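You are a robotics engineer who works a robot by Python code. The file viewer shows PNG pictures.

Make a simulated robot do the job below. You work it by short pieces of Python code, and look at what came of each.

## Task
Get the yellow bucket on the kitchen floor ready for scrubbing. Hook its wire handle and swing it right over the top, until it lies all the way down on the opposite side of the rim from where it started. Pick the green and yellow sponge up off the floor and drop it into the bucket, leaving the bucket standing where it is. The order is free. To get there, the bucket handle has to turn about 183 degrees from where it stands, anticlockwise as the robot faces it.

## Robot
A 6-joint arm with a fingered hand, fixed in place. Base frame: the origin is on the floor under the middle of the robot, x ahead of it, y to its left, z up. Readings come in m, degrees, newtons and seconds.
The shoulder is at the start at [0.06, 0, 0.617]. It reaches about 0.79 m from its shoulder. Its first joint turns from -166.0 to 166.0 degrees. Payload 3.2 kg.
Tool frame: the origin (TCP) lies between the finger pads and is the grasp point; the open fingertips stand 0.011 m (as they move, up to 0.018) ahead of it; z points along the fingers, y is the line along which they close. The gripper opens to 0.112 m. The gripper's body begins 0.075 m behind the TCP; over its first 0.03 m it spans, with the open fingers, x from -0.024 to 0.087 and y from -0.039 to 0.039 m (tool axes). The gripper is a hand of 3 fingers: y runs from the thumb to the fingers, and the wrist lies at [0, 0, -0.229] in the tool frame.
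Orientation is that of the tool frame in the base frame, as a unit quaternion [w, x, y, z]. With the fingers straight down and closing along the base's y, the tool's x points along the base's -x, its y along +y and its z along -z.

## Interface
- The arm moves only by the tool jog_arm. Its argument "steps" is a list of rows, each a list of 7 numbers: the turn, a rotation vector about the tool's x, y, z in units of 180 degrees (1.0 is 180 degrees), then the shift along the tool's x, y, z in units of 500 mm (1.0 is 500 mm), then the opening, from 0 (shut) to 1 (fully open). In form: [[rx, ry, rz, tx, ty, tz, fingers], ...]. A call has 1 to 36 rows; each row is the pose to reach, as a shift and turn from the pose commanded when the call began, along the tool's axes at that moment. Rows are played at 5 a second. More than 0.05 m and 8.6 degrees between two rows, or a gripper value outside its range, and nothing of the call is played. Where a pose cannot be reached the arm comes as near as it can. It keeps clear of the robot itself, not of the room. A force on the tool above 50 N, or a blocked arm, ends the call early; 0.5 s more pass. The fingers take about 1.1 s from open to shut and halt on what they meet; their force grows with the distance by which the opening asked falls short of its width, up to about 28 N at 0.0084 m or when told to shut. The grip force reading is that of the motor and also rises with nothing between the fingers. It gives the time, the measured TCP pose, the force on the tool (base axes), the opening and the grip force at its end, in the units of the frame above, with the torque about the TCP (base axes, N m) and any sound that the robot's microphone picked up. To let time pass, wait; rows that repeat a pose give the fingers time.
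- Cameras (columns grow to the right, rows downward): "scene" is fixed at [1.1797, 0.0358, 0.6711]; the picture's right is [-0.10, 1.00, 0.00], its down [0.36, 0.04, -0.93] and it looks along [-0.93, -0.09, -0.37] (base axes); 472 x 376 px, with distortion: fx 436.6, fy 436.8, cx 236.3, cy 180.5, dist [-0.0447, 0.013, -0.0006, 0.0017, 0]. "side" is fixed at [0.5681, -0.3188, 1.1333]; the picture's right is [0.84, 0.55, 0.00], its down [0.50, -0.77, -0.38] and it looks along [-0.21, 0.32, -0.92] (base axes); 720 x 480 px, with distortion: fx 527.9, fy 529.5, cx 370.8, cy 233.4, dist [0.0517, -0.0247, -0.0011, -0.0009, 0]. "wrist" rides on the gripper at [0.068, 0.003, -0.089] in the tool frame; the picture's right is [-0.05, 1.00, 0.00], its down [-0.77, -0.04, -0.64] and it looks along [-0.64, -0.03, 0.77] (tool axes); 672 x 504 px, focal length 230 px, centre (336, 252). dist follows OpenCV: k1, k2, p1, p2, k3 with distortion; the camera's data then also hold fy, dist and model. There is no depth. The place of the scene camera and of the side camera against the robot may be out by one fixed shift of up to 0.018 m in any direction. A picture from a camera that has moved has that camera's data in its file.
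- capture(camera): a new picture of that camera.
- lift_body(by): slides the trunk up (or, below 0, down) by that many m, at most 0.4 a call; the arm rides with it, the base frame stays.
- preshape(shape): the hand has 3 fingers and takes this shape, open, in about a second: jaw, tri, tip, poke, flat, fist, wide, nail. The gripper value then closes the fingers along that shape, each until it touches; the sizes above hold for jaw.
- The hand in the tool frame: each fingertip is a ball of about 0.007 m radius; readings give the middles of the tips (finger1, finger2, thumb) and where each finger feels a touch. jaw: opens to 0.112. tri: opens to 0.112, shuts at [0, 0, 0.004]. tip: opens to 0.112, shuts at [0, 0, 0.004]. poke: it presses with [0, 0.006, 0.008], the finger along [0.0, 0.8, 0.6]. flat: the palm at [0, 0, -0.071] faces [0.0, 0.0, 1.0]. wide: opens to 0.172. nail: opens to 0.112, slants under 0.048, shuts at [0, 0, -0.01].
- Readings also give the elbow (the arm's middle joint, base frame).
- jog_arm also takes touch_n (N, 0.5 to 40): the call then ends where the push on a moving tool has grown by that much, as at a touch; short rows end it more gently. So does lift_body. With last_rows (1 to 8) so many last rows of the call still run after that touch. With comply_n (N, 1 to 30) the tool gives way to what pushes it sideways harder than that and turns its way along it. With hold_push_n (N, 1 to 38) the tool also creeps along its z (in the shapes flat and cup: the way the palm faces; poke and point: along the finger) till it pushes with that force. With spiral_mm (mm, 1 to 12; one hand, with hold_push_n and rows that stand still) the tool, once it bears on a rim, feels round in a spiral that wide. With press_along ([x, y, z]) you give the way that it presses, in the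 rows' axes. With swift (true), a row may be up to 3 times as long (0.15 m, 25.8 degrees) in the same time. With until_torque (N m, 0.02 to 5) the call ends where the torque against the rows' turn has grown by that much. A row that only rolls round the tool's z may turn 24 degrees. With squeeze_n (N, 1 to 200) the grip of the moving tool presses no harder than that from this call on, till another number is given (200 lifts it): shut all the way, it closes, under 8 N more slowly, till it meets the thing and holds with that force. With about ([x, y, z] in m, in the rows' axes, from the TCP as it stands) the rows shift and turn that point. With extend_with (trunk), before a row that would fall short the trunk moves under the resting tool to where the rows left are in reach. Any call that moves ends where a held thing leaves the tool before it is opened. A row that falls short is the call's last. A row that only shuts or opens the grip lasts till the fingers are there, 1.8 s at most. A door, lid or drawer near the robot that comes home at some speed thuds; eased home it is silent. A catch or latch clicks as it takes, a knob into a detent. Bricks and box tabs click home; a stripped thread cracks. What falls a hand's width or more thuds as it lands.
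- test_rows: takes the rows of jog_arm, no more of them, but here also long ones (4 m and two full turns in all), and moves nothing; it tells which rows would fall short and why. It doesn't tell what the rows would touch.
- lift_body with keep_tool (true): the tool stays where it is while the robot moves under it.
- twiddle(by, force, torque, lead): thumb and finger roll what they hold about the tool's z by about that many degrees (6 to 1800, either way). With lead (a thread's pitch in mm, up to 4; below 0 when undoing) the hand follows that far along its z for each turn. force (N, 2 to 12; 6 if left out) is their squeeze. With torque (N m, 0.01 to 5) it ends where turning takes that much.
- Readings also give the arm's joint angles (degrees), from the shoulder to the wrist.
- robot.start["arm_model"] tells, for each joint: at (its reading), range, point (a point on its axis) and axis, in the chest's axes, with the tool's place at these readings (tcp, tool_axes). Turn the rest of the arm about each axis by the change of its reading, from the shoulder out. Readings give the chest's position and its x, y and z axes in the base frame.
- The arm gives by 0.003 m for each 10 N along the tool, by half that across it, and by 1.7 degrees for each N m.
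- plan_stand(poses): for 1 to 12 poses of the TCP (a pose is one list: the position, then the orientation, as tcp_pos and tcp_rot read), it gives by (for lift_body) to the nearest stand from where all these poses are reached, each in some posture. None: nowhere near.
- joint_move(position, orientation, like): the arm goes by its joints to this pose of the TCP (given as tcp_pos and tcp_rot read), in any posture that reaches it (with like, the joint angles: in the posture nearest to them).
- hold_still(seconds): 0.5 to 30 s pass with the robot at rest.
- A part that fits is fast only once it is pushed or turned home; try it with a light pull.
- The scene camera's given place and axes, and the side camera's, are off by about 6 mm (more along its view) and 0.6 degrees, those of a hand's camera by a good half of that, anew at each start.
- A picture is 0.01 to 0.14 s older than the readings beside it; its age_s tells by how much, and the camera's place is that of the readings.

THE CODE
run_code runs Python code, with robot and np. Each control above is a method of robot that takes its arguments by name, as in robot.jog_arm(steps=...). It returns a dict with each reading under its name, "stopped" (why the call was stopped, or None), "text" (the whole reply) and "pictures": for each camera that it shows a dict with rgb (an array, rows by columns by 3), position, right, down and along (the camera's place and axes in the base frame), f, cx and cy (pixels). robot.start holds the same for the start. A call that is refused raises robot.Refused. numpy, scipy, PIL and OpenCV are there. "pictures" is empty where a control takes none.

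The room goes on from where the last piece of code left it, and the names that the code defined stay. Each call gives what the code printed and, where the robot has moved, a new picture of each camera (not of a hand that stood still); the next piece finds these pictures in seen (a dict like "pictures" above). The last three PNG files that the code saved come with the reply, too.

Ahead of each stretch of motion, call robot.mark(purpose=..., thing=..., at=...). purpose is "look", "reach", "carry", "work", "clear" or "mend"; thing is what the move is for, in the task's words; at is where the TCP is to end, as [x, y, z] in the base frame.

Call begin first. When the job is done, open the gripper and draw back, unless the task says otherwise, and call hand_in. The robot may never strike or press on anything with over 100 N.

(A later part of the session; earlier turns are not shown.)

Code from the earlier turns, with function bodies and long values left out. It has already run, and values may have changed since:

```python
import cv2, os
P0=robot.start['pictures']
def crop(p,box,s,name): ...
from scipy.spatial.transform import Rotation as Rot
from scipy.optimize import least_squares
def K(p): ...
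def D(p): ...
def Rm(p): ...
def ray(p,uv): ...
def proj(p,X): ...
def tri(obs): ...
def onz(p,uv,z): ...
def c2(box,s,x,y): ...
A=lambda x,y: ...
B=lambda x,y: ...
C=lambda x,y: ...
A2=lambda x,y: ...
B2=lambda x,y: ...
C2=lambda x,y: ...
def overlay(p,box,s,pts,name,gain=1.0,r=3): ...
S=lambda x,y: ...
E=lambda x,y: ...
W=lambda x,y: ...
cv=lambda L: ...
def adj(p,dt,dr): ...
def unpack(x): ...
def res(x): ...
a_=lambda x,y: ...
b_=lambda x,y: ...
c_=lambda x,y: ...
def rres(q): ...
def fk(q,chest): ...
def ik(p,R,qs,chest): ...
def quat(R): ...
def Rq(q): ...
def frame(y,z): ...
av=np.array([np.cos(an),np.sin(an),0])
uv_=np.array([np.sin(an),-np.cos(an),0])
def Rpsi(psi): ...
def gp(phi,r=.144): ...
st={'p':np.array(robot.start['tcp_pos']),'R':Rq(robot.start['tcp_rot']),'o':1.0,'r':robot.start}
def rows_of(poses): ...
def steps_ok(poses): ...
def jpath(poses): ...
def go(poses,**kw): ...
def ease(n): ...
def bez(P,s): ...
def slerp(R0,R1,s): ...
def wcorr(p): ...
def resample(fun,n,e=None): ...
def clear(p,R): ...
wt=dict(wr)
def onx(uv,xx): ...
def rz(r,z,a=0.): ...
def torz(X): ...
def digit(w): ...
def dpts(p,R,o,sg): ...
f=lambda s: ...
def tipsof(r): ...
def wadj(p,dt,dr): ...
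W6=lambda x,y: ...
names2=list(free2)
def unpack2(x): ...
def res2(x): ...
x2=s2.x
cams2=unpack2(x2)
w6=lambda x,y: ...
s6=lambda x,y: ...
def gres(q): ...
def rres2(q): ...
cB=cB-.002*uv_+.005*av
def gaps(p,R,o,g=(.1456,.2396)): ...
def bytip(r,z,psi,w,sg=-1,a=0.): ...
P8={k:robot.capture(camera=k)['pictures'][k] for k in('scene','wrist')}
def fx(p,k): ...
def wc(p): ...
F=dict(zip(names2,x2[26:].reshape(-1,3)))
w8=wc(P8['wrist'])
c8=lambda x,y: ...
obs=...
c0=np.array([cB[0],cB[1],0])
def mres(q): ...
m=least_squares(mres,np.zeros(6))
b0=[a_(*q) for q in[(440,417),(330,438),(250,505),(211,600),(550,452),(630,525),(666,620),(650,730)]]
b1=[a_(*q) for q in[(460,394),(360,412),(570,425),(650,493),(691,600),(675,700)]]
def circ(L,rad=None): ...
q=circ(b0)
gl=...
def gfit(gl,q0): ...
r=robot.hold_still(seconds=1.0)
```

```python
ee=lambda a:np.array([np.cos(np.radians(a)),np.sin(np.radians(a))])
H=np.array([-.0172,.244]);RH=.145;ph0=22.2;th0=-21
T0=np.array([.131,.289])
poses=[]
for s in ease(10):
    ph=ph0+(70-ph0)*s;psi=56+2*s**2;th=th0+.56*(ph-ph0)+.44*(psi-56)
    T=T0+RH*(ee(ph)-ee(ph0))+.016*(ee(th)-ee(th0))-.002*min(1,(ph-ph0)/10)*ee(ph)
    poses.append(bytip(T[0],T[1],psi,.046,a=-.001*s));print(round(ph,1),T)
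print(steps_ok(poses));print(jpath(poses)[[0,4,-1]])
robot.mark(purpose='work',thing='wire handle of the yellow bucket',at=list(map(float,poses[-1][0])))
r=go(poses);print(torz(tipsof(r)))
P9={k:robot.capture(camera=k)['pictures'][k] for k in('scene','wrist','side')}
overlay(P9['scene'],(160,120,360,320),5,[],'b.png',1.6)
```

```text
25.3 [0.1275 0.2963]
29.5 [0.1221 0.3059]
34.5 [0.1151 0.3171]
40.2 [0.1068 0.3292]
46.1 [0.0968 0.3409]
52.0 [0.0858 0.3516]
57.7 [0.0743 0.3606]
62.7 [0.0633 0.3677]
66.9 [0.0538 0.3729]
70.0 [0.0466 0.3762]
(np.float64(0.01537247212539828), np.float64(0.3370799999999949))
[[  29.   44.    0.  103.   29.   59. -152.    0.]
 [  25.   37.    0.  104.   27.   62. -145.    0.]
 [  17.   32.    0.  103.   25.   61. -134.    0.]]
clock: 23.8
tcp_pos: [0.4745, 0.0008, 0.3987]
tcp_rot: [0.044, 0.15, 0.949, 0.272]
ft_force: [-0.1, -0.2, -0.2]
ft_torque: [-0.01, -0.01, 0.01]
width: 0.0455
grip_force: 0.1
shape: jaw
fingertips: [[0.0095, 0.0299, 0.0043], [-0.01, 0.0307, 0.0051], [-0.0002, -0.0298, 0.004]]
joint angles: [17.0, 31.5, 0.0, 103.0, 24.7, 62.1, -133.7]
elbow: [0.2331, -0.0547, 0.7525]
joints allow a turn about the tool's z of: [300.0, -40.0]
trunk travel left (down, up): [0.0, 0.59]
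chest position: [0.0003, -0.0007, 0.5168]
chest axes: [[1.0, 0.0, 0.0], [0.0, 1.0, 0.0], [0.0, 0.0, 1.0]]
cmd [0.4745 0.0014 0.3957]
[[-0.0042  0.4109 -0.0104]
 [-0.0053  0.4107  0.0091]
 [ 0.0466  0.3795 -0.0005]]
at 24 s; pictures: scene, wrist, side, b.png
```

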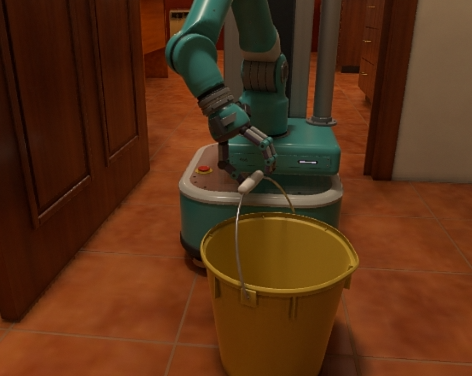

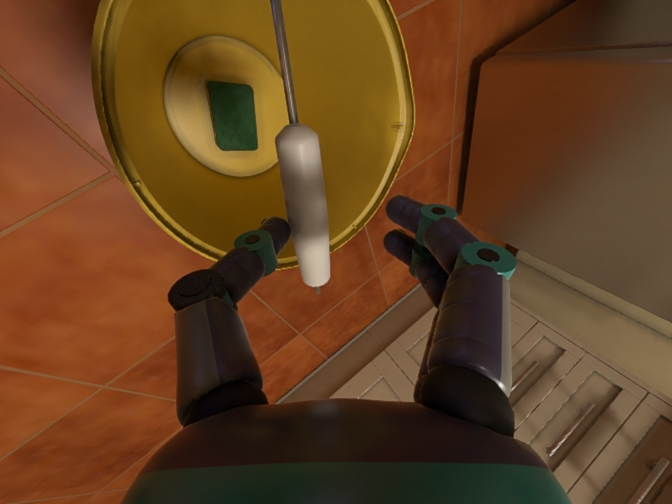

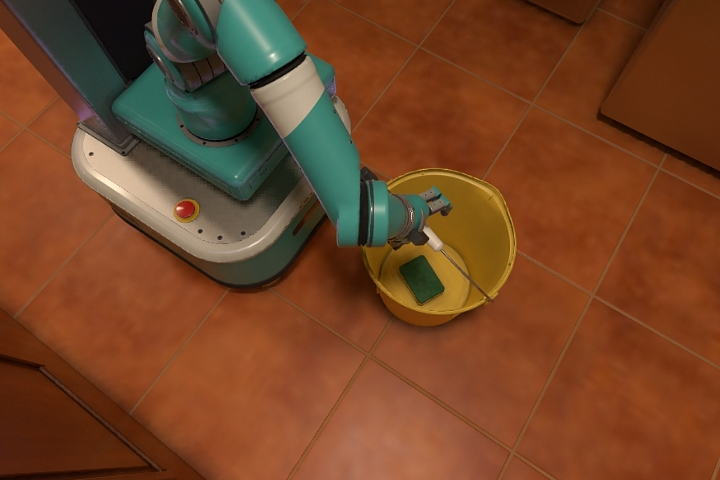

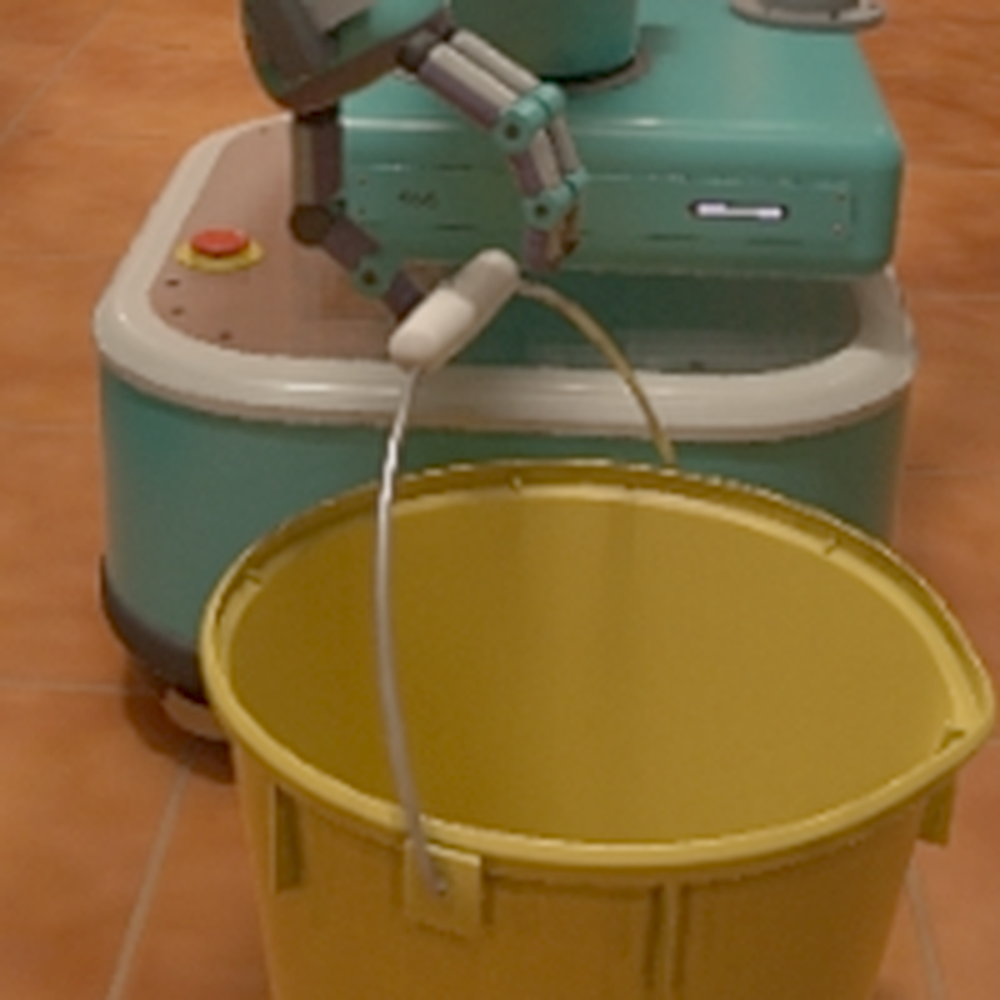

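```python
r9=st['r']
# track bucket features against the start pictures by template matching
def track(k,img,uv0,h=7,sr=18):
    S_=6;g=lambda im:cv2.resize(cv2.cvtColor(im,cv2.COLOR_RGB2GRAY).astype(np.float32),None,fx=S_,fy=S_,interpolation=cv2.INTER_CUBIC)
    u,v=int(round(uv0[0])),int(round(uv0[1]));t=g(P0[k]['rgb'][v-h:v+h+1,u-h:u+h+1]);w=g(img[v-h-sr:v+h+sr+1,u-h-sr:u+h+sr+1])
    m=cv2.matchTemplate(w,t,cv2.TM_CCOEFF_NORMED);_,mx,_,loc=cv2.minMaxLoc(m);return np.array(loc)/S_-sr,mx
feats=[('n1','side',a_(765,222)),('n1','scene',b_(865,375)),('n2','side',a_(422,98)),('n2','scene',b_(752,185)),('n4','scene',b_(180,215))]
def bucket_shift(P):
    for n,k,uv in feats:
        d,mx=track(k,P[k]['rgb'],uv);X=onz(cams2[k],np.array(uv)+d,F[n][2])-onz(cams2[k],uv,F[n][2]);print(n,k,d,round(mx,2),'u %.4f a %.4f'%(X@uv_,X@av))
bucket_shift(P9)
w9=wc(P9['wrist']);e9=lambda x,y:c2((160,120),5,x,y)
print(gfit([(w9,u) for u in[(276,145),(288,215),(302,278),(319,142),(326,200),(330,275)]]+[(cams2['scene'],e9(*q)) for q in[(394,336),(478,256),(432,365),(518,283)]],[.03,.38,0]))
overlay(w9,(160,0,600,320),3,[],'c.png',1.6)
```

```text
n1 side [ 8. -7.] 0.98 u -0.0214 a -0.0012
n1 scene [12.5     2.6667] 0.94 u -0.0218 a -0.0003
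n2 side [ 8.1667 -6.6667] 0.95 u -0.0212 a -0.0011
n2 scene [10.5     1.8333] 0.98 u -0.0213 a -0.0009
n4 scene [10.  2.] 0.73 u -0.0215 a -0.0009
(array([ 0.0309,  0.38  , -0.0014]), array([ 0. ,  0.9,  0. , -0.1,  1. , -0.1, -0.7, -0.1, -0.3, -0.1]))
at 24 s; pictures: c.png
```

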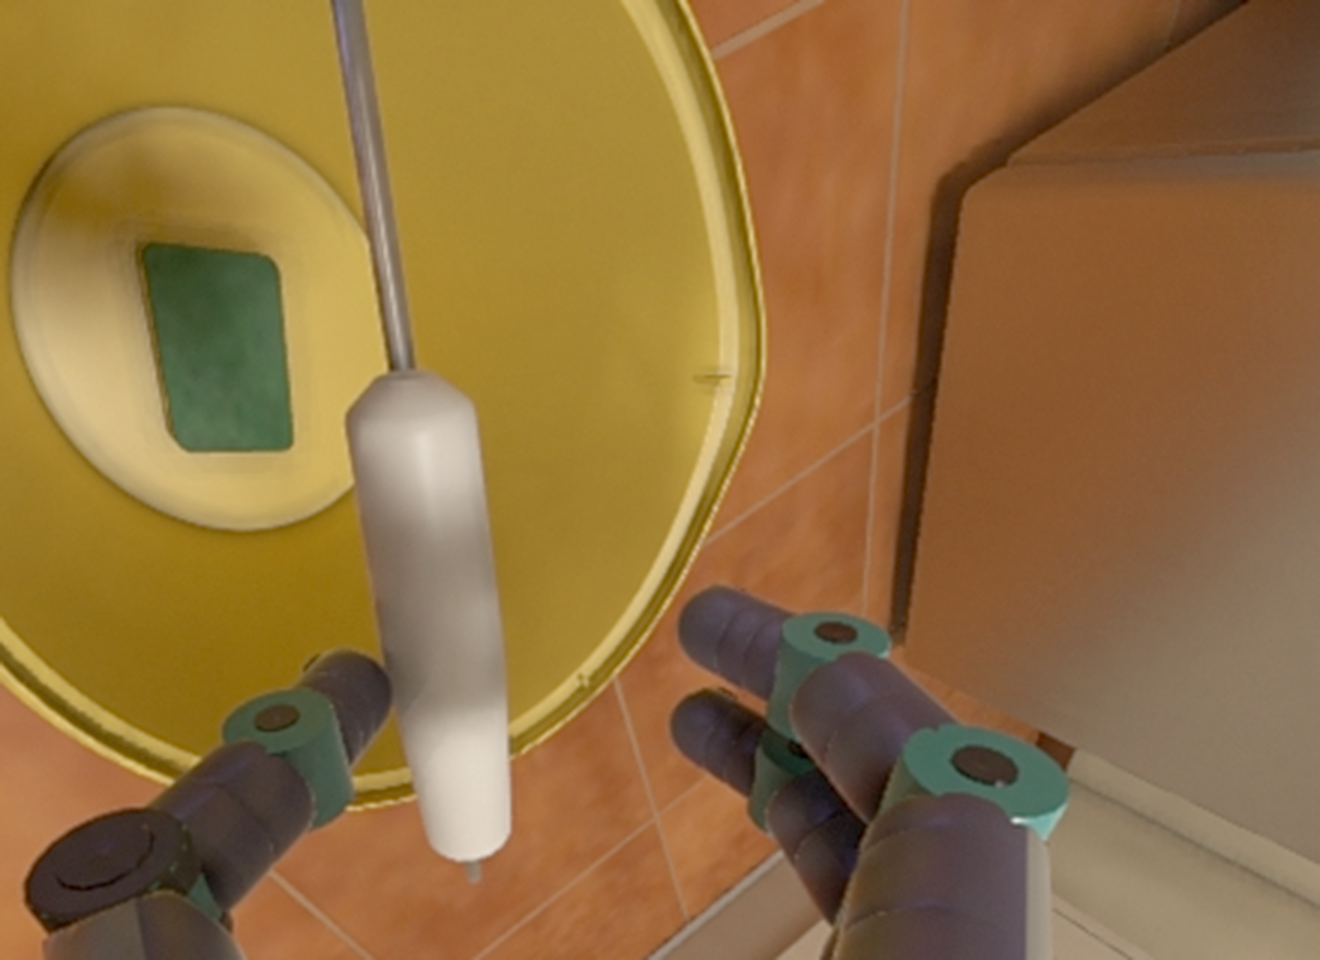

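```python
H=np.array([-.0214,.244]);RH=.1457
def bygrip(G,gy,gz,psi,w,off=(0,0),a=-.001):
    R=Rpsi(psi);return (rz(G[0]-off[0],G[1]-off[1],a)-R@np.array([0,gy,gz]),R,w/.112)
def ggap(gy,gz,w):
    d=digit(w);d=np.concatenate([np.linspace(a,b,30) for a,b in zip(d,d[1:])]);return [round(1000*(np.linalg.norm(d*[s,1]-[gy,gz],axis=1).min()-.016),1) for s in(-1,1)]
off=(torz(r9['tcp_pos'])-torz(st['p']))[0,:2];print('off',off)
g_now=Rq(r9['tcp_rot']).T@(rz(.0309,.380)-np.array(r9['tcp_pos']));print(g_now,ggap(g_now[1],g_now[2],.045))
way=[(69,-.0125,.006,60,.046),(69,-.0125,-.002,64,.040),(69,-.0130,-.010,68,.031),(69.5,-.0120,-.016,72,.021),(71,-.0085,-.018,75,.011),(75,-.0065,-.018,78,.006),
     (81,-.005,-.018,80.5,.006),(88,-.003,-.018,83,.006),(95,0,-.018,85.5,.006),(102,.002,-.019,88,.006),(109,.004,-.020,90,.006),(116,.005,-.022,92,.006),(122,.005,-.024,94,.006),(127,.005,-.025,95.5,.006),(130,.005,-.026,96,.006)]
poses=[]
for ph,gy,gz,psi,w in way:
    k=np.interp(ph,[75,130],[1,.6]);poses.append(bygrip(H+RH*ee(ph),gy,gz,psi,w,off*k));print(ph,ggap(gy,gz,w),torz(poses[-1][0])[0])
print(steps_ok(poses));print(jpath(poses)[[0,5,10,-1]])
print(robot.test_rows(steps=rows_of(poses))['text'])
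```

```text
off [0.0006 0.003 ]
[-0.0008 -0.0162  0.0119] [np.float64(-0.1), np.float64(30.9)]
69 [np.float64(2.1), np.float64(27.0)] [ 0.0224  0.3885 -0.001 ]
69 [np.float64(0.2), np.float64(24.4)] [ 0.0181  0.3807 -0.001 ]
69 [np.float64(-0.2), np.float64(22.6)] [ 0.0144  0.3727 -0.001 ]
69.5 [np.float64(0.3), np.float64(20.1)] [ 0.0127  0.366  -0.001 ]
71 [np.float64(0.9), np.float64(14.4)] [ 0.0126  0.3636 -0.001 ]
75 [np.float64(0.9), np.float64(11.0)] [ 0.0056  0.3655 -0.001 ]
81 [np.float64(2.1), np.float64(9.9)] [-0.0071  0.3681 -0.001 ]
88 [np.float64(3.6), np.float64(8.3)] [-0.022   0.3694 -0.001 ]
95 [np.float64(6.0), np.float64(6.0)] [-0.036   0.3687 -0.001 ]
102 [np.float64(8.2), np.float64(5.0)] [-0.0508  0.3651 -0.001 ]
109 [np.float64(10.3), np.float64(4.1)] [-0.0653  0.3595 -0.001 ]
116 [np.float64(12.4), np.float64(4.6)] [-0.0799  0.3511 -0.001 ]
122 [np.float64(13.6), np.float64(5.7)] [-0.0923  0.342  -0.001 ]
127 [np.float64(14.2), np.float64(6.2)] [-0.1021  0.3341 -0.001 ]
130 [np.float64(14.9), np.float64(6.8)] [-0.1077  0.3285 -0.001 ]
(np.float64(0.016913131341443628), np.float64(4.000000000000009))
[[  16.   32.    0.  103.   24.   59. -131.    0.]
 [   4.   34.    0.  100.    3.   52. -101.    0.]
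 [ -11.   41.    0.   86.  -17.   62.  -78.    0.]
 [ -18.   51.    0.   74.  -25.   69.  -70.    0.]]
every row is in reach
fingertips at the last pose, as now bent (base frame): [[0.515, 0.155, 0.323], [0.533, 0.149, 0.322], [0.505, 0.095, 0.329]]
at 24 s; pictures: scene, wrist, side
```

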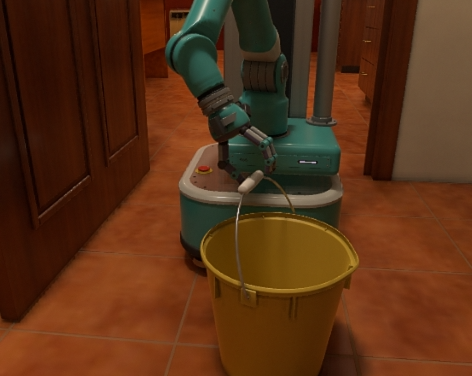

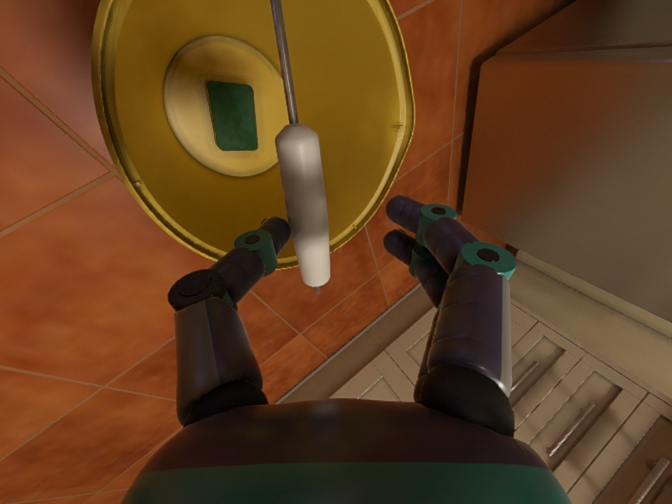

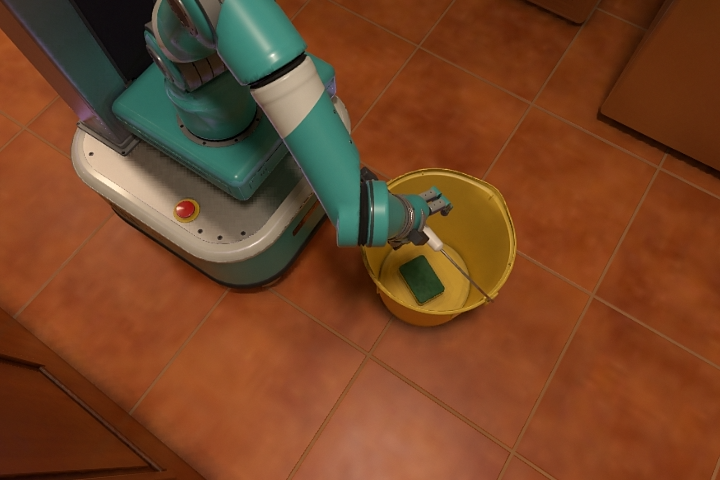

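```python
way=[(69,-.0115,.006,60,.046),(69,-.0100,-.002,64,.040),(69,-.0100,-.010,68,.031),(69,-.0090,-.016,72,.021),(69.5,-.0065,-.019,75,.012),(70,-.005,-.019,76,.006)]
poses=[bygrip(H+RH*ee(ph),gy,gz,psi,w,off) for ph,gy,gz,psi,w in way]
robot.mark(purpose='reach',thing='wire handle of the yellow bucket',at=list(map(float,poses[-1][0])))
r=go(poses,squeeze_n=10);print(torz(tipsof(r)))
P10={k:robot.capture(camera=k)['pictures'][k] for k in('scene','wrist','side')}
bucket_shift(P10)
overlay(P10['scene'],(160,120,360,320),5,[],'b.png',1.6)
```

```text
clock: 25.5
tcp_pos: [0.4752, 0.003, 0.3623]
tcp_rot: [0.02, 0.157, 0.98, 0.123]
ft_force: [0.5, -0.6, -0.9]
ft_torque: [0.03, 0.0, 0.02]
width: 0.0162
grip_force: 9.7
shape: jaw
fingertips: [[0.0096, 0.0093, 0.0016], [-0.01, 0.0101, 0.002], [-0.0006, -0.0081, 0.0001]]
joint angles: [7.2, 33.6, 0.0, 101.4, 7.0, 51.2, -107.1]
elbow: [0.2502, -0.0225, 0.7434]
joints allow a turn about the tool's z of: [280.0, -60.0]
trunk travel left (down, up): [0.0, 0.59]
chest position: [0.0003, -0.0007, 0.5168]
chest axes: [[1.0, 0.0, 0.0], [0.0, 1.0, 0.0], [0.0, 0.0, 1.0]]
cmd [0.4759 0.0057 0.3607]
[[ 0.0117  0.363  -0.0104]
 [ 0.0109  0.3629  0.0092]
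 [ 0.029   0.3602 -0.0003]]
n1 side [ 8. -7.] 0.98 u -0.0214 a -0.0012
n1 scene [12.3333  2.6667] 0.94 u -0.0215 a -0.0002
n2 side [-8.3333 -9.6667] 0.33 u -0.0010 a -0.0254
n2 scene [10.5     1.8333] 0.98 u -0.0213 a -0.0009
n4 scene [10.1667  1.6667] 0.95 u -0.0212 a -0.0022
at 26 s; pictures: scene, wrist, side, b.png
```

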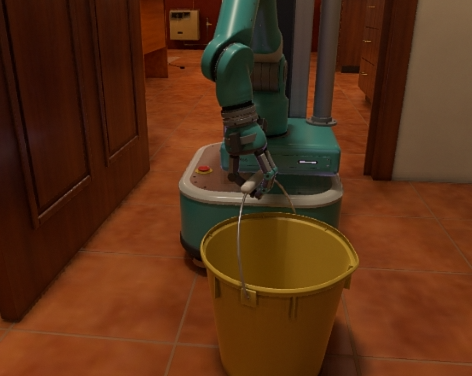

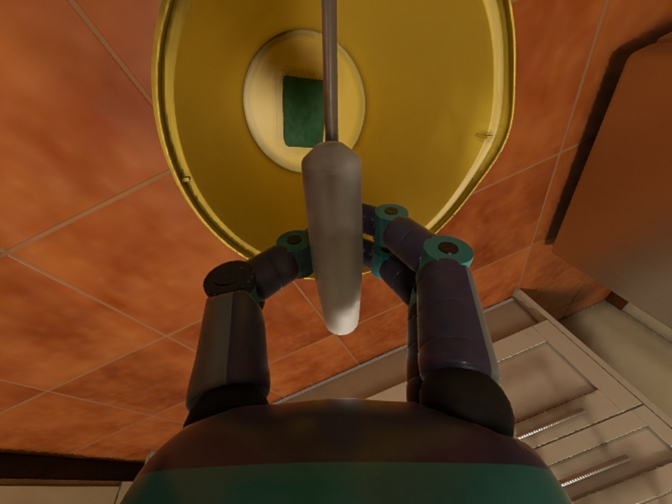

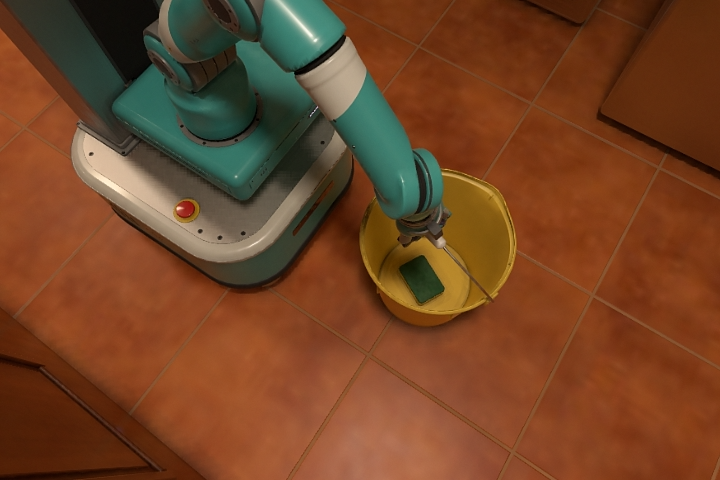

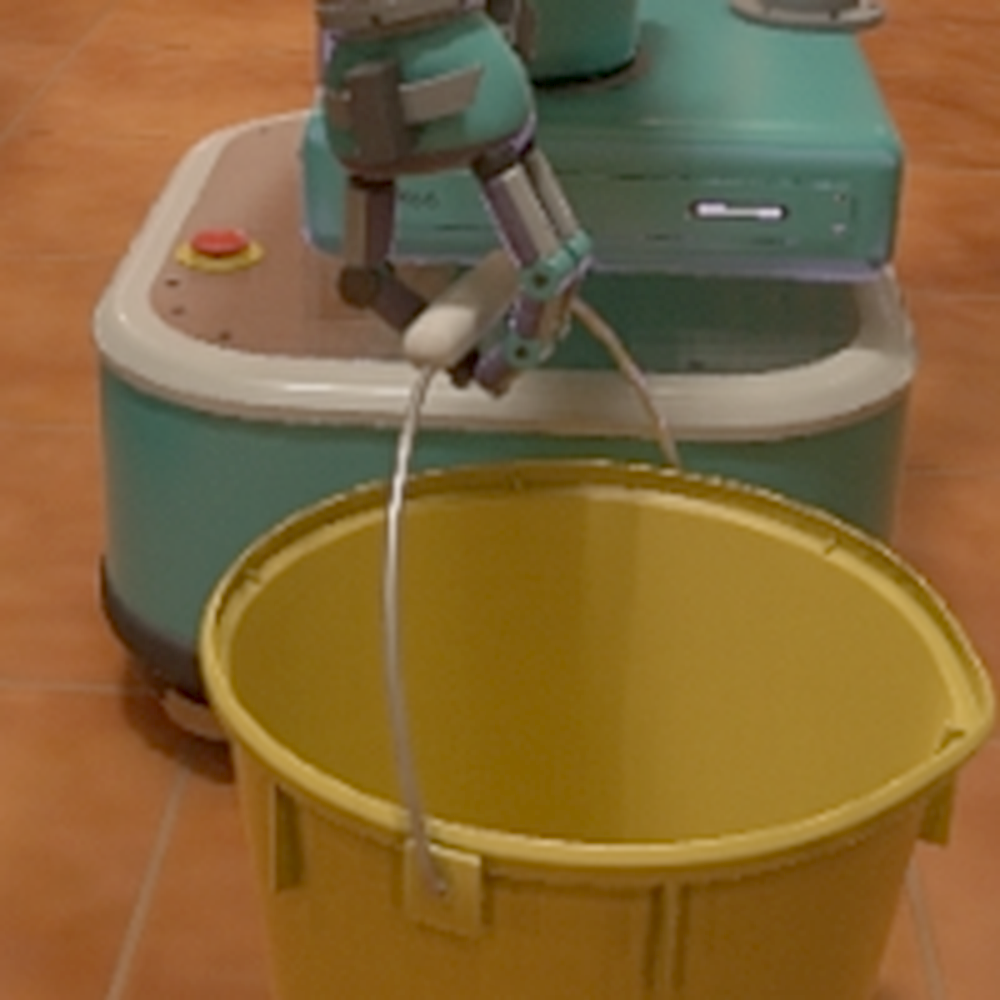

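```python
r10=st['r'];c=robot.capture(camera='wrist');print(c['text'])
wtc=wadj(wt,x2[15:18],x2[18:21])
def onx(uv,xx):
    o,d=ray(wtc,uv);return (o+d*(xx-o[0])/d[0])[1:]
for nme,th,fi in[('112',[(190,286),(195,242)],[(502,259),(489,213)]),('46',[(190,286),(252,239)],[(488,254),(438,211)]),('now',[(229,275),(293,238)],[(448,247),(391,210)])]:
    print(nme,'thumb',[onx(u,.0095) for u in th],'finger',[onx(u,.0185) for u in fi])
w10=wc(c['pictures']['wrist'])
g=gfit([(w10,u) for u in[(303,165),(310,250),(326,322),(361,162),(363,240),(359,320)]]+[(cams2['scene'],e9(*q)) for q in[(408,333),(490,255),(446,362)]],[.02,.38,0]);print(g)
print(Rq(r10['tcp_rot']).T@(rz(*g[0][:2])-np.array(r10['tcp_pos'])))
overlay(w10,(180,120,520,420),4,[],'c.png',2.0)
```

```text
taken
112 thumb [array([-0.0457, -0.0425]), array([-0.0554, -0.0191])] finger [array([ 0.0448, -0.0444]), array([ 0.0535, -0.0204])]
46 thumb [array([-0.0457, -0.0425]), array([-0.0331, -0.0184])] finger [array([ 0.0423, -0.0421]), array([ 0.0368, -0.0178])]
now thumb [array([-0.035 , -0.0381]), array([-0.0169, -0.0187])] finger [array([ 0.0327, -0.0385]), array([ 0.0204, -0.0158])]
(array([ 0.0259,  0.3823, -0.0116]), array([-0.3,  1.8, -0.3, -0. ,  1.1, -0.1, -0.7, -0.6, -0.4]))
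[-0.0009  0.0004 -0.0205]
at 26 s; pictures: c.png
```

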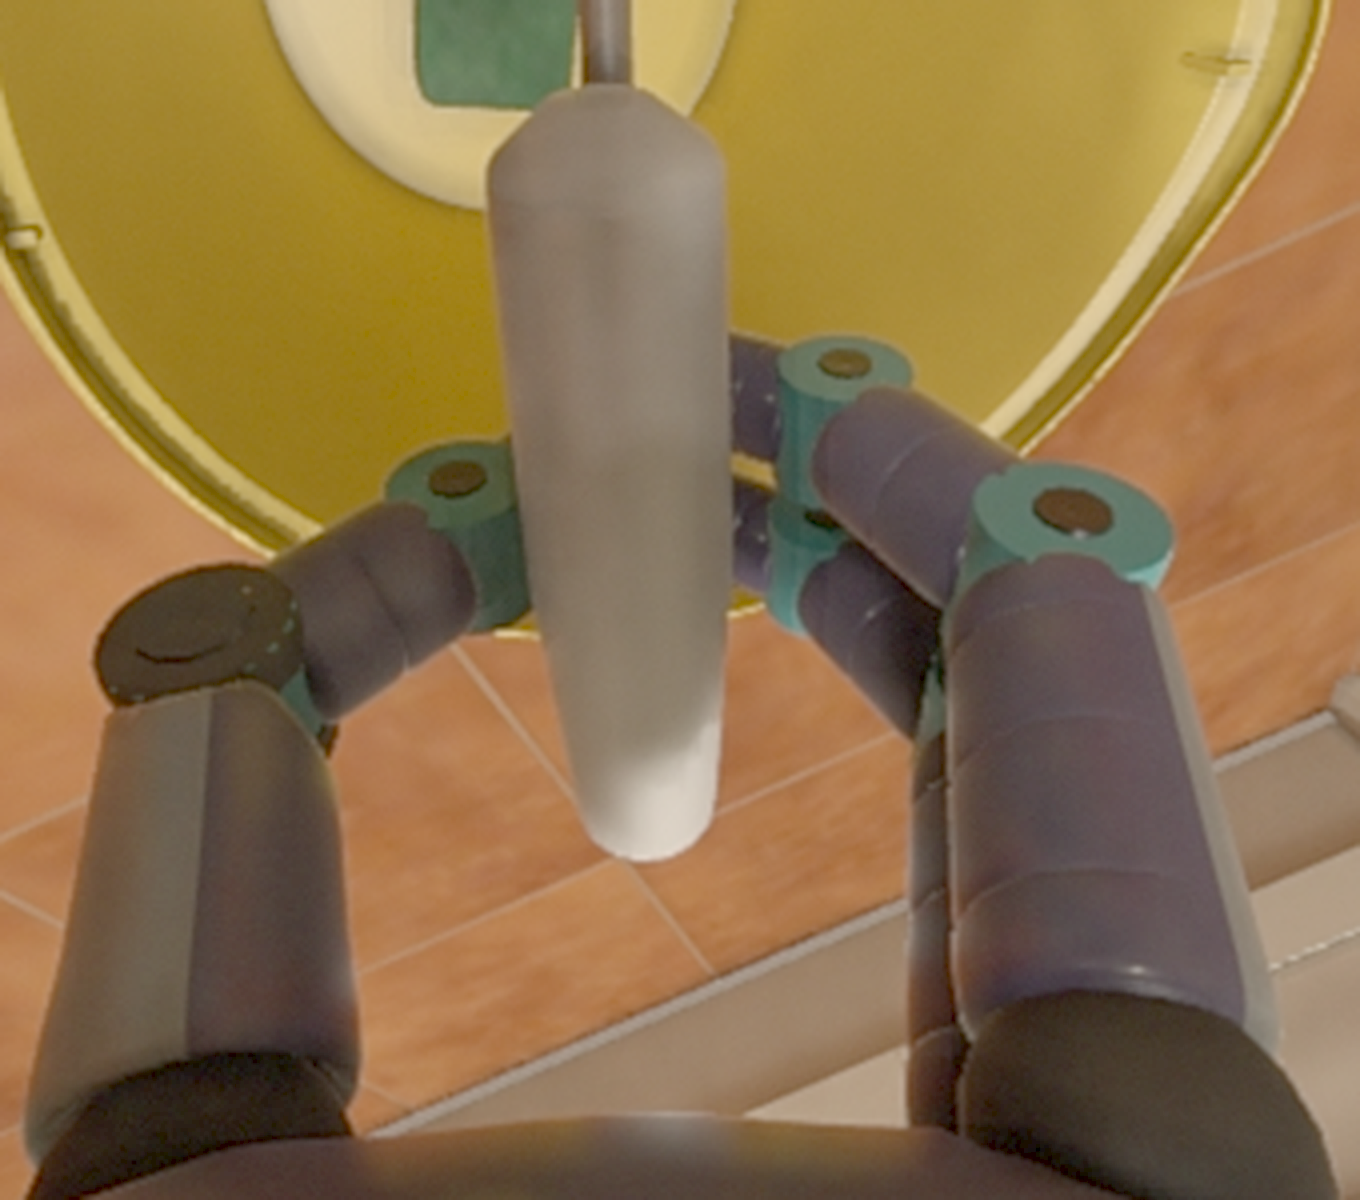

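```python
def digit(w):
    ty=w/2+.0075;T=[.007,.021,.030,.039,.055,.063]
    return np.array([[ty,.004],[np.interp(ty,T,[.016,.028,.0355,.042,.054,.058]),-.013],[np.interp(ty,T,[.034,.042,.046,.050,.051,.048]),-.039],[.024,-.078]])
WO=.024
way=[(71,0,-.020,76,WO),(74,-.004,-.019,77.5,WO),(79,-.006,-.018,79.5,WO),(85,-.005,-.018,82,WO),(91,-.001,-.018,84,WO),(97,.003,-.018,86,WO),(103,.005,-.018,88,WO),(110,.006,-.019,90,WO),(117,.006,-.020,92,WO),(123,.006,-.021,94,WO),(128,.006,-.022,95.5,WO),(131,.006,-.022,96.5,WO)]
poses=[]
for ph,gy,gz,psi,w in way:
    o_=np.array([np.interp(ph,[71,90,130],[.0028,.001,0]),np.interp(ph,[71,130],[.002,.001])]);poses.append(bygrip(H+RH*ee(ph),gy,gz,psi,w,o_));print(ph,ggap(gy,gz,w),torz(poses[-1][0])[0])
poses[0]=(st['p'].copy(),st['R'].copy(),WO/.112)
print(steps_ok(poses))
robot.mark(purpose='work',thing='wire handle of the yellow bucket',at=list(map(float,poses[-1][0])))
r=go(poses);print(torz(tipsof(r)))
P11={k:robot.capture(camera=k)['pictures'][k] for k in('scene','wrist','side')}
bucket_shift(P11)
overlay(P11['scene'],(190,130,390,330),5,[],'b.png',1.6)
```

```text
71 [np.float64(11.3), np.float64(11.3)] [ 0.0184  0.3604 -0.001 ]
74 [np.float64(7.3), np.float64(14.6)] [ 0.0082  0.3644 -0.001 ]
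79 [np.float64(5.0), np.float64(16.1)] [-0.0048  0.3686 -0.001 ]
85 [np.float64(5.9), np.float64(15.1)] [-0.0176  0.3703 -0.001 ]
91 [np.float64(9.6), np.float64(11.5)] [-0.0278  0.3702 -0.001 ]
97 [np.float64(13.3), np.float64(7.8)] [-0.0382  0.3689 -0.001 ]
103 [np.float64(15.1), np.float64(5.9)] [-0.0505  0.3663 -0.001 ]
110 [np.float64(16.5), np.float64(5.4)] [-0.0657  0.3606 -0.001 ]
117 [np.float64(16.8), np.float64(5.8)] [-0.0812  0.3528 -0.001 ]
123 [np.float64(17.2), np.float64(6.2)] [-0.0935  0.3445 -0.001 ]
128 [np.float64(17.6), np.float64(6.6)] [-0.1031  0.3365 -0.001 ]
131 [np.float64(17.6), np.float64(6.6)] [-0.1085  0.3318 -0.001 ]
(np.float64(0.01728162196008027), np.float64(2.4999999999999973))
clock: 29.3
tcp_pos: [0.5145, 0.1266, 0.3321]
tcp_rot: [-0.009, 0.156, 0.986, -0.055]
ft_force: [-0.1, 0.2, -0.2]
ft_torque: [-0.01, 0.01, 0.03]
width: 0.0253
grip_force: 0.1
shape: jaw
fingertips: [[0.0089, 0.0186, 0.0034], [-0.0097, 0.019, 0.004], [-0.0004, -0.0203, 0.0032]]
joint angles: [-17.9, 50.9, 0.0, 72.8, -25.5, 70.9, -70.6]
elbow: [0.2985, 0.0744, 0.6779]
joints allow a turn about the tool's z of: [240.0, -100.0]
trunk travel left (down, up): [0.0, 0.59]
chest position: [0.0003, -0.0007, 0.5168]
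chest axes: [[1.0, 0.0, 0.0], [0.0, 1.0, -0.0001], [0.0, 0.0001, 1.0]]
cmd [0.5153 0.1263 0.3318]
[[-0.1266  0.3267 -0.0108]
 [-0.127   0.326   0.0078]
 [-0.088   0.3312 -0.0014]]
n1 side [16.3333 -7.6667] 0.59 u -0.0344 a 0.0075
n1 scene [-4.8333 14.5   ] 0.7 u -0.0013 a 0.0474
n2 side [ 8.1667 -6.6667] 0.93 u -0.0212 a -0.0011
n2 scene [ 3.8333 -1.3333] 0.86 u -0.0058 a -0.0089
n4 scene [10.3333  1.5   ] 0.95 u -0.0212 a -0.0029
at 29 s; pictures: scene, wrist, side, b.png
```

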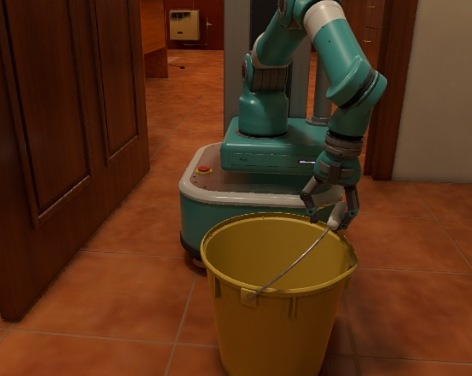

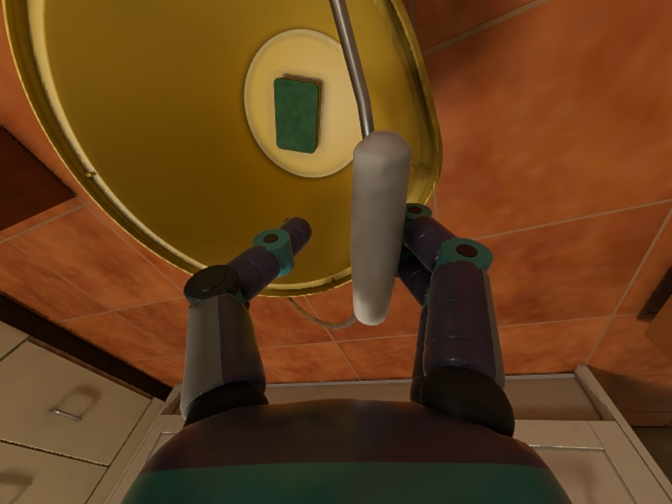

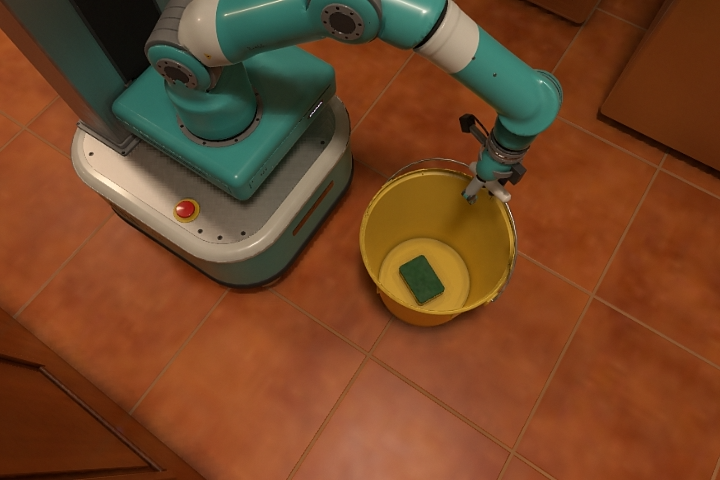

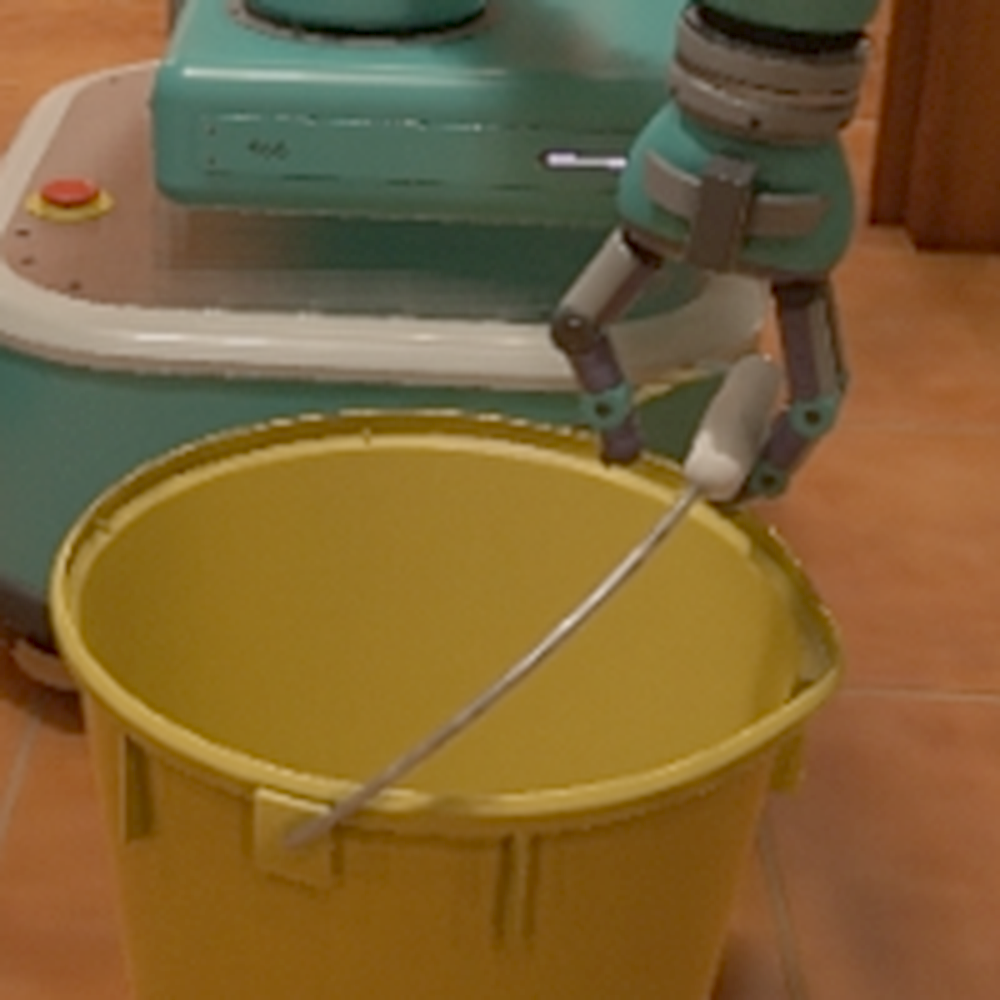

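```python
r11=st['r'];w11=wc(P11['wrist']);e11=lambda x,y:c2((190,130),5,x,y)
g=gfit([(w11,u) for u in[(353,155),(351,240),(354,310),(411,155),(402,240),(389,312)]]+[(cams2['scene'],e11(*q)) for q in[(690,455),(728,375),(745,480),(778,400)]],[-.12,.35,0]);print(g)
G=g[0][:2];print('radius',np.linalg.norm(G-H),'phi',np.degrees(np.arctan2(*(G-H)[::-1])))
gt=Rq(r11['tcp_rot']).T@(rz(*G)-np.array(r11['tcp_pos']));print(gt,ggap(gt[1],gt[2],.024))
overlay(w11,(180,0,520,420),3,[],'c.png',2.0)
feats=[('n2','side',a_(422,98)),('n3','side',a_(140,312)),('n3','scene',b_(443,132)),('n4','scene',b_(180,215)),('n4','side',a_(207,658))]
bucket_shift(P11)
q=np.array(r11['joint angles']);ch=np.array(r11['chest position'])
for psi in(100,105,110,115):
    p,R,_=bytip(-.156,.235,psi,.05,sg=1);print(psi,ik(p,R,q,ch))
```

```text
(array([-0.1251,  0.3489, -0.0171]), array([-0.2,  0.9,  0.1, -0.4,  0.8, -0.1, -0. , -0.1,  0.4,  0.4]))
radius 0.1475055473938703 phi 134.6799363553148
[-0.0019  0.0146 -0.0185] [np.float64(24.2), np.float64(-2.7)]
n2 side [ 8.1667 -6.6667] 0.93 u -0.0212 a -0.0011
n3 side [ 8.6667 -7.1667] 0.73 u -0.0212 a -0.0013
n3 scene [9.6667 1.5   ] 0.97 u -0.0214 a -0.0018
n4 scene [10.3333  1.5   ] 0.95 u -0.0212 a -0.0029
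n4 side [ 9.3333 11.5   ] 0.48 u 0.0002 a 0.0257
100 (array([-20.7927,  65.3612,   0.    ,  64.005 , -27.6332,  67.223 ,
       -64.0417]), np.float64(2.0931072684258122e-12))
105 (array([-22.5475,  68.5685,   0.    ,  57.1869, -33.9979,  76.3028,
       -64.3811]), np.float64(2.2657056244225373e-13))
110 (array([-24.1973,  72.6951,   0.    ,  48.8156, -40.5778,  86.5691,
       -66.5177]), np.float64(1.3300144146942237e-13))
115 (array([-25.7368,  78.4163,   0.    ,  37.4245, -48.3038,  99.0875,
       -71.3011]), np.float64(2.351837013529488e-13))
at 29 s; pictures: c.png
```

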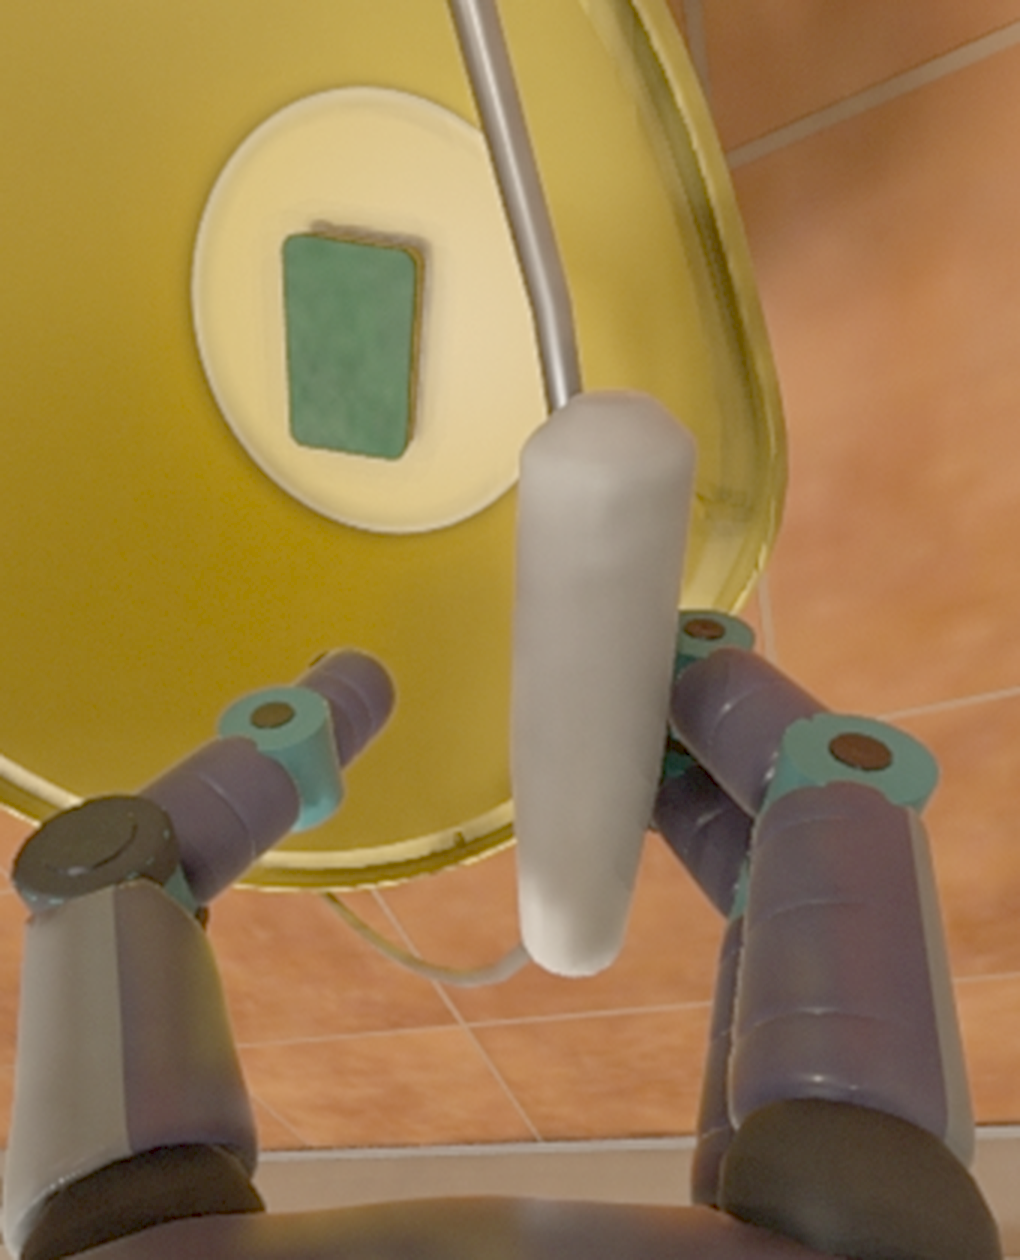

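```python
RH=.1475
off=(torz(r11['tcp_pos'])-torz(st['p']))[0,:2];print(off)
way=[(137.5,0),(141,.0005),(144.5,.003),(147.5,.007),(150,.0115),(152.5,.016),(154.5,.0195),(156,.0212)]
poses=[]
for ph,sh in way:
    k=(ph-134.7)/21.3;poses.append(bygrip(np.array([-.0214+sh,.244])+RH*ee(ph),.0146+.0012*k,-.0185-.0025*k,96.5+2.5*k,WO,off));print(ph,torz(poses[-1][0])[0])
print(steps_ok(poses))
robot.mark(purpose='work',thing='wire handle of the yellow bucket',at=list(map(float,poses[-1][0])))
r=go(poses);print(torz(tipsof(r)))
P12={k:robot.capture(camera=k)['pictures'][k] for k in('scene','wrist','side')}
bucket_shift(P12)
overlay(P12['scene'],(180,140,380,340),5,[],'b.png',1.6)
```

```text
[-0.      0.0003]
137.5 [-0.1133  0.3264 -0.001 ]
141 [-0.1183  0.3193 -0.001 ]
144.5 [-0.1208  0.3119 -0.001 ]
147.5 [-0.1208  0.3053 -0.001 ]
150 [-0.1194  0.2996 -0.001 ]
152.5 [-0.1177  0.2938 -0.001 ]
154.5 [-0.1163  0.289  -0.001 ]
156 [-0.1161  0.2854 -0.001 ]
(np.float64(0.008679443005513054), np.float64(0.4107981220657318))
clock: 31.2
tcp_pos: [0.517, 0.1329, 0.2861]
tcp_rot: [-0.01, 0.156, 0.985, -0.077]
ft_force: [0.4, 1.2, -0.4]
ft_torque: [-0.01, 0.03, -0.05]
width: 0.0253
grip_force: 0.1
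shape: jaw
fingertips: [[0.0089, 0.0186, 0.0034], [-0.0097, 0.019, 0.004], [-0.0004, -0.0203, 0.0032]]
touch: [[0.0084, 0.0315, -0.0382], -, -]
joint angles: [-19.6, 57.8, 0.0, 69.8, -27.0, 68.0, -66.2]
elbow: [0.3155, 0.089, 0.6453]
joints allow a turn about the tool's z of: [240.0, -100.0]
trunk travel left (down, up): [0.0, 0.59]
chest position: [0.0003, -0.0007, 0.5168]
chest axes: [[1.0, 0.0, 0.0], [0.0, 1.0, -0.0001], [0.0, 0.0001, 1.0]]
cmd [0.5177 0.1335 0.2854]
[[-0.1331  0.2798 -0.0104]
 [-0.1335  0.2793  0.0082]
 [-0.0948  0.2861 -0.001 ]]
n2 side [ 6.     -5.1667] 0.94 u -0.0159 a -0.0012
n3 side [ 6.3333 -5.5   ] 0.72 u -0.0158 a -0.0014
n3 scene [15.1667  0.8333] 0.97 u -0.0311 a -0.0096
n4 scene [7.8333 1.1667] 0.96 u -0.0161 a -0.0021
n4 side [  6.5    -17.3333] 0.49 u -0.0283 a -0.0172
at 31 s; pictures: scene, wrist, side, b.png
```

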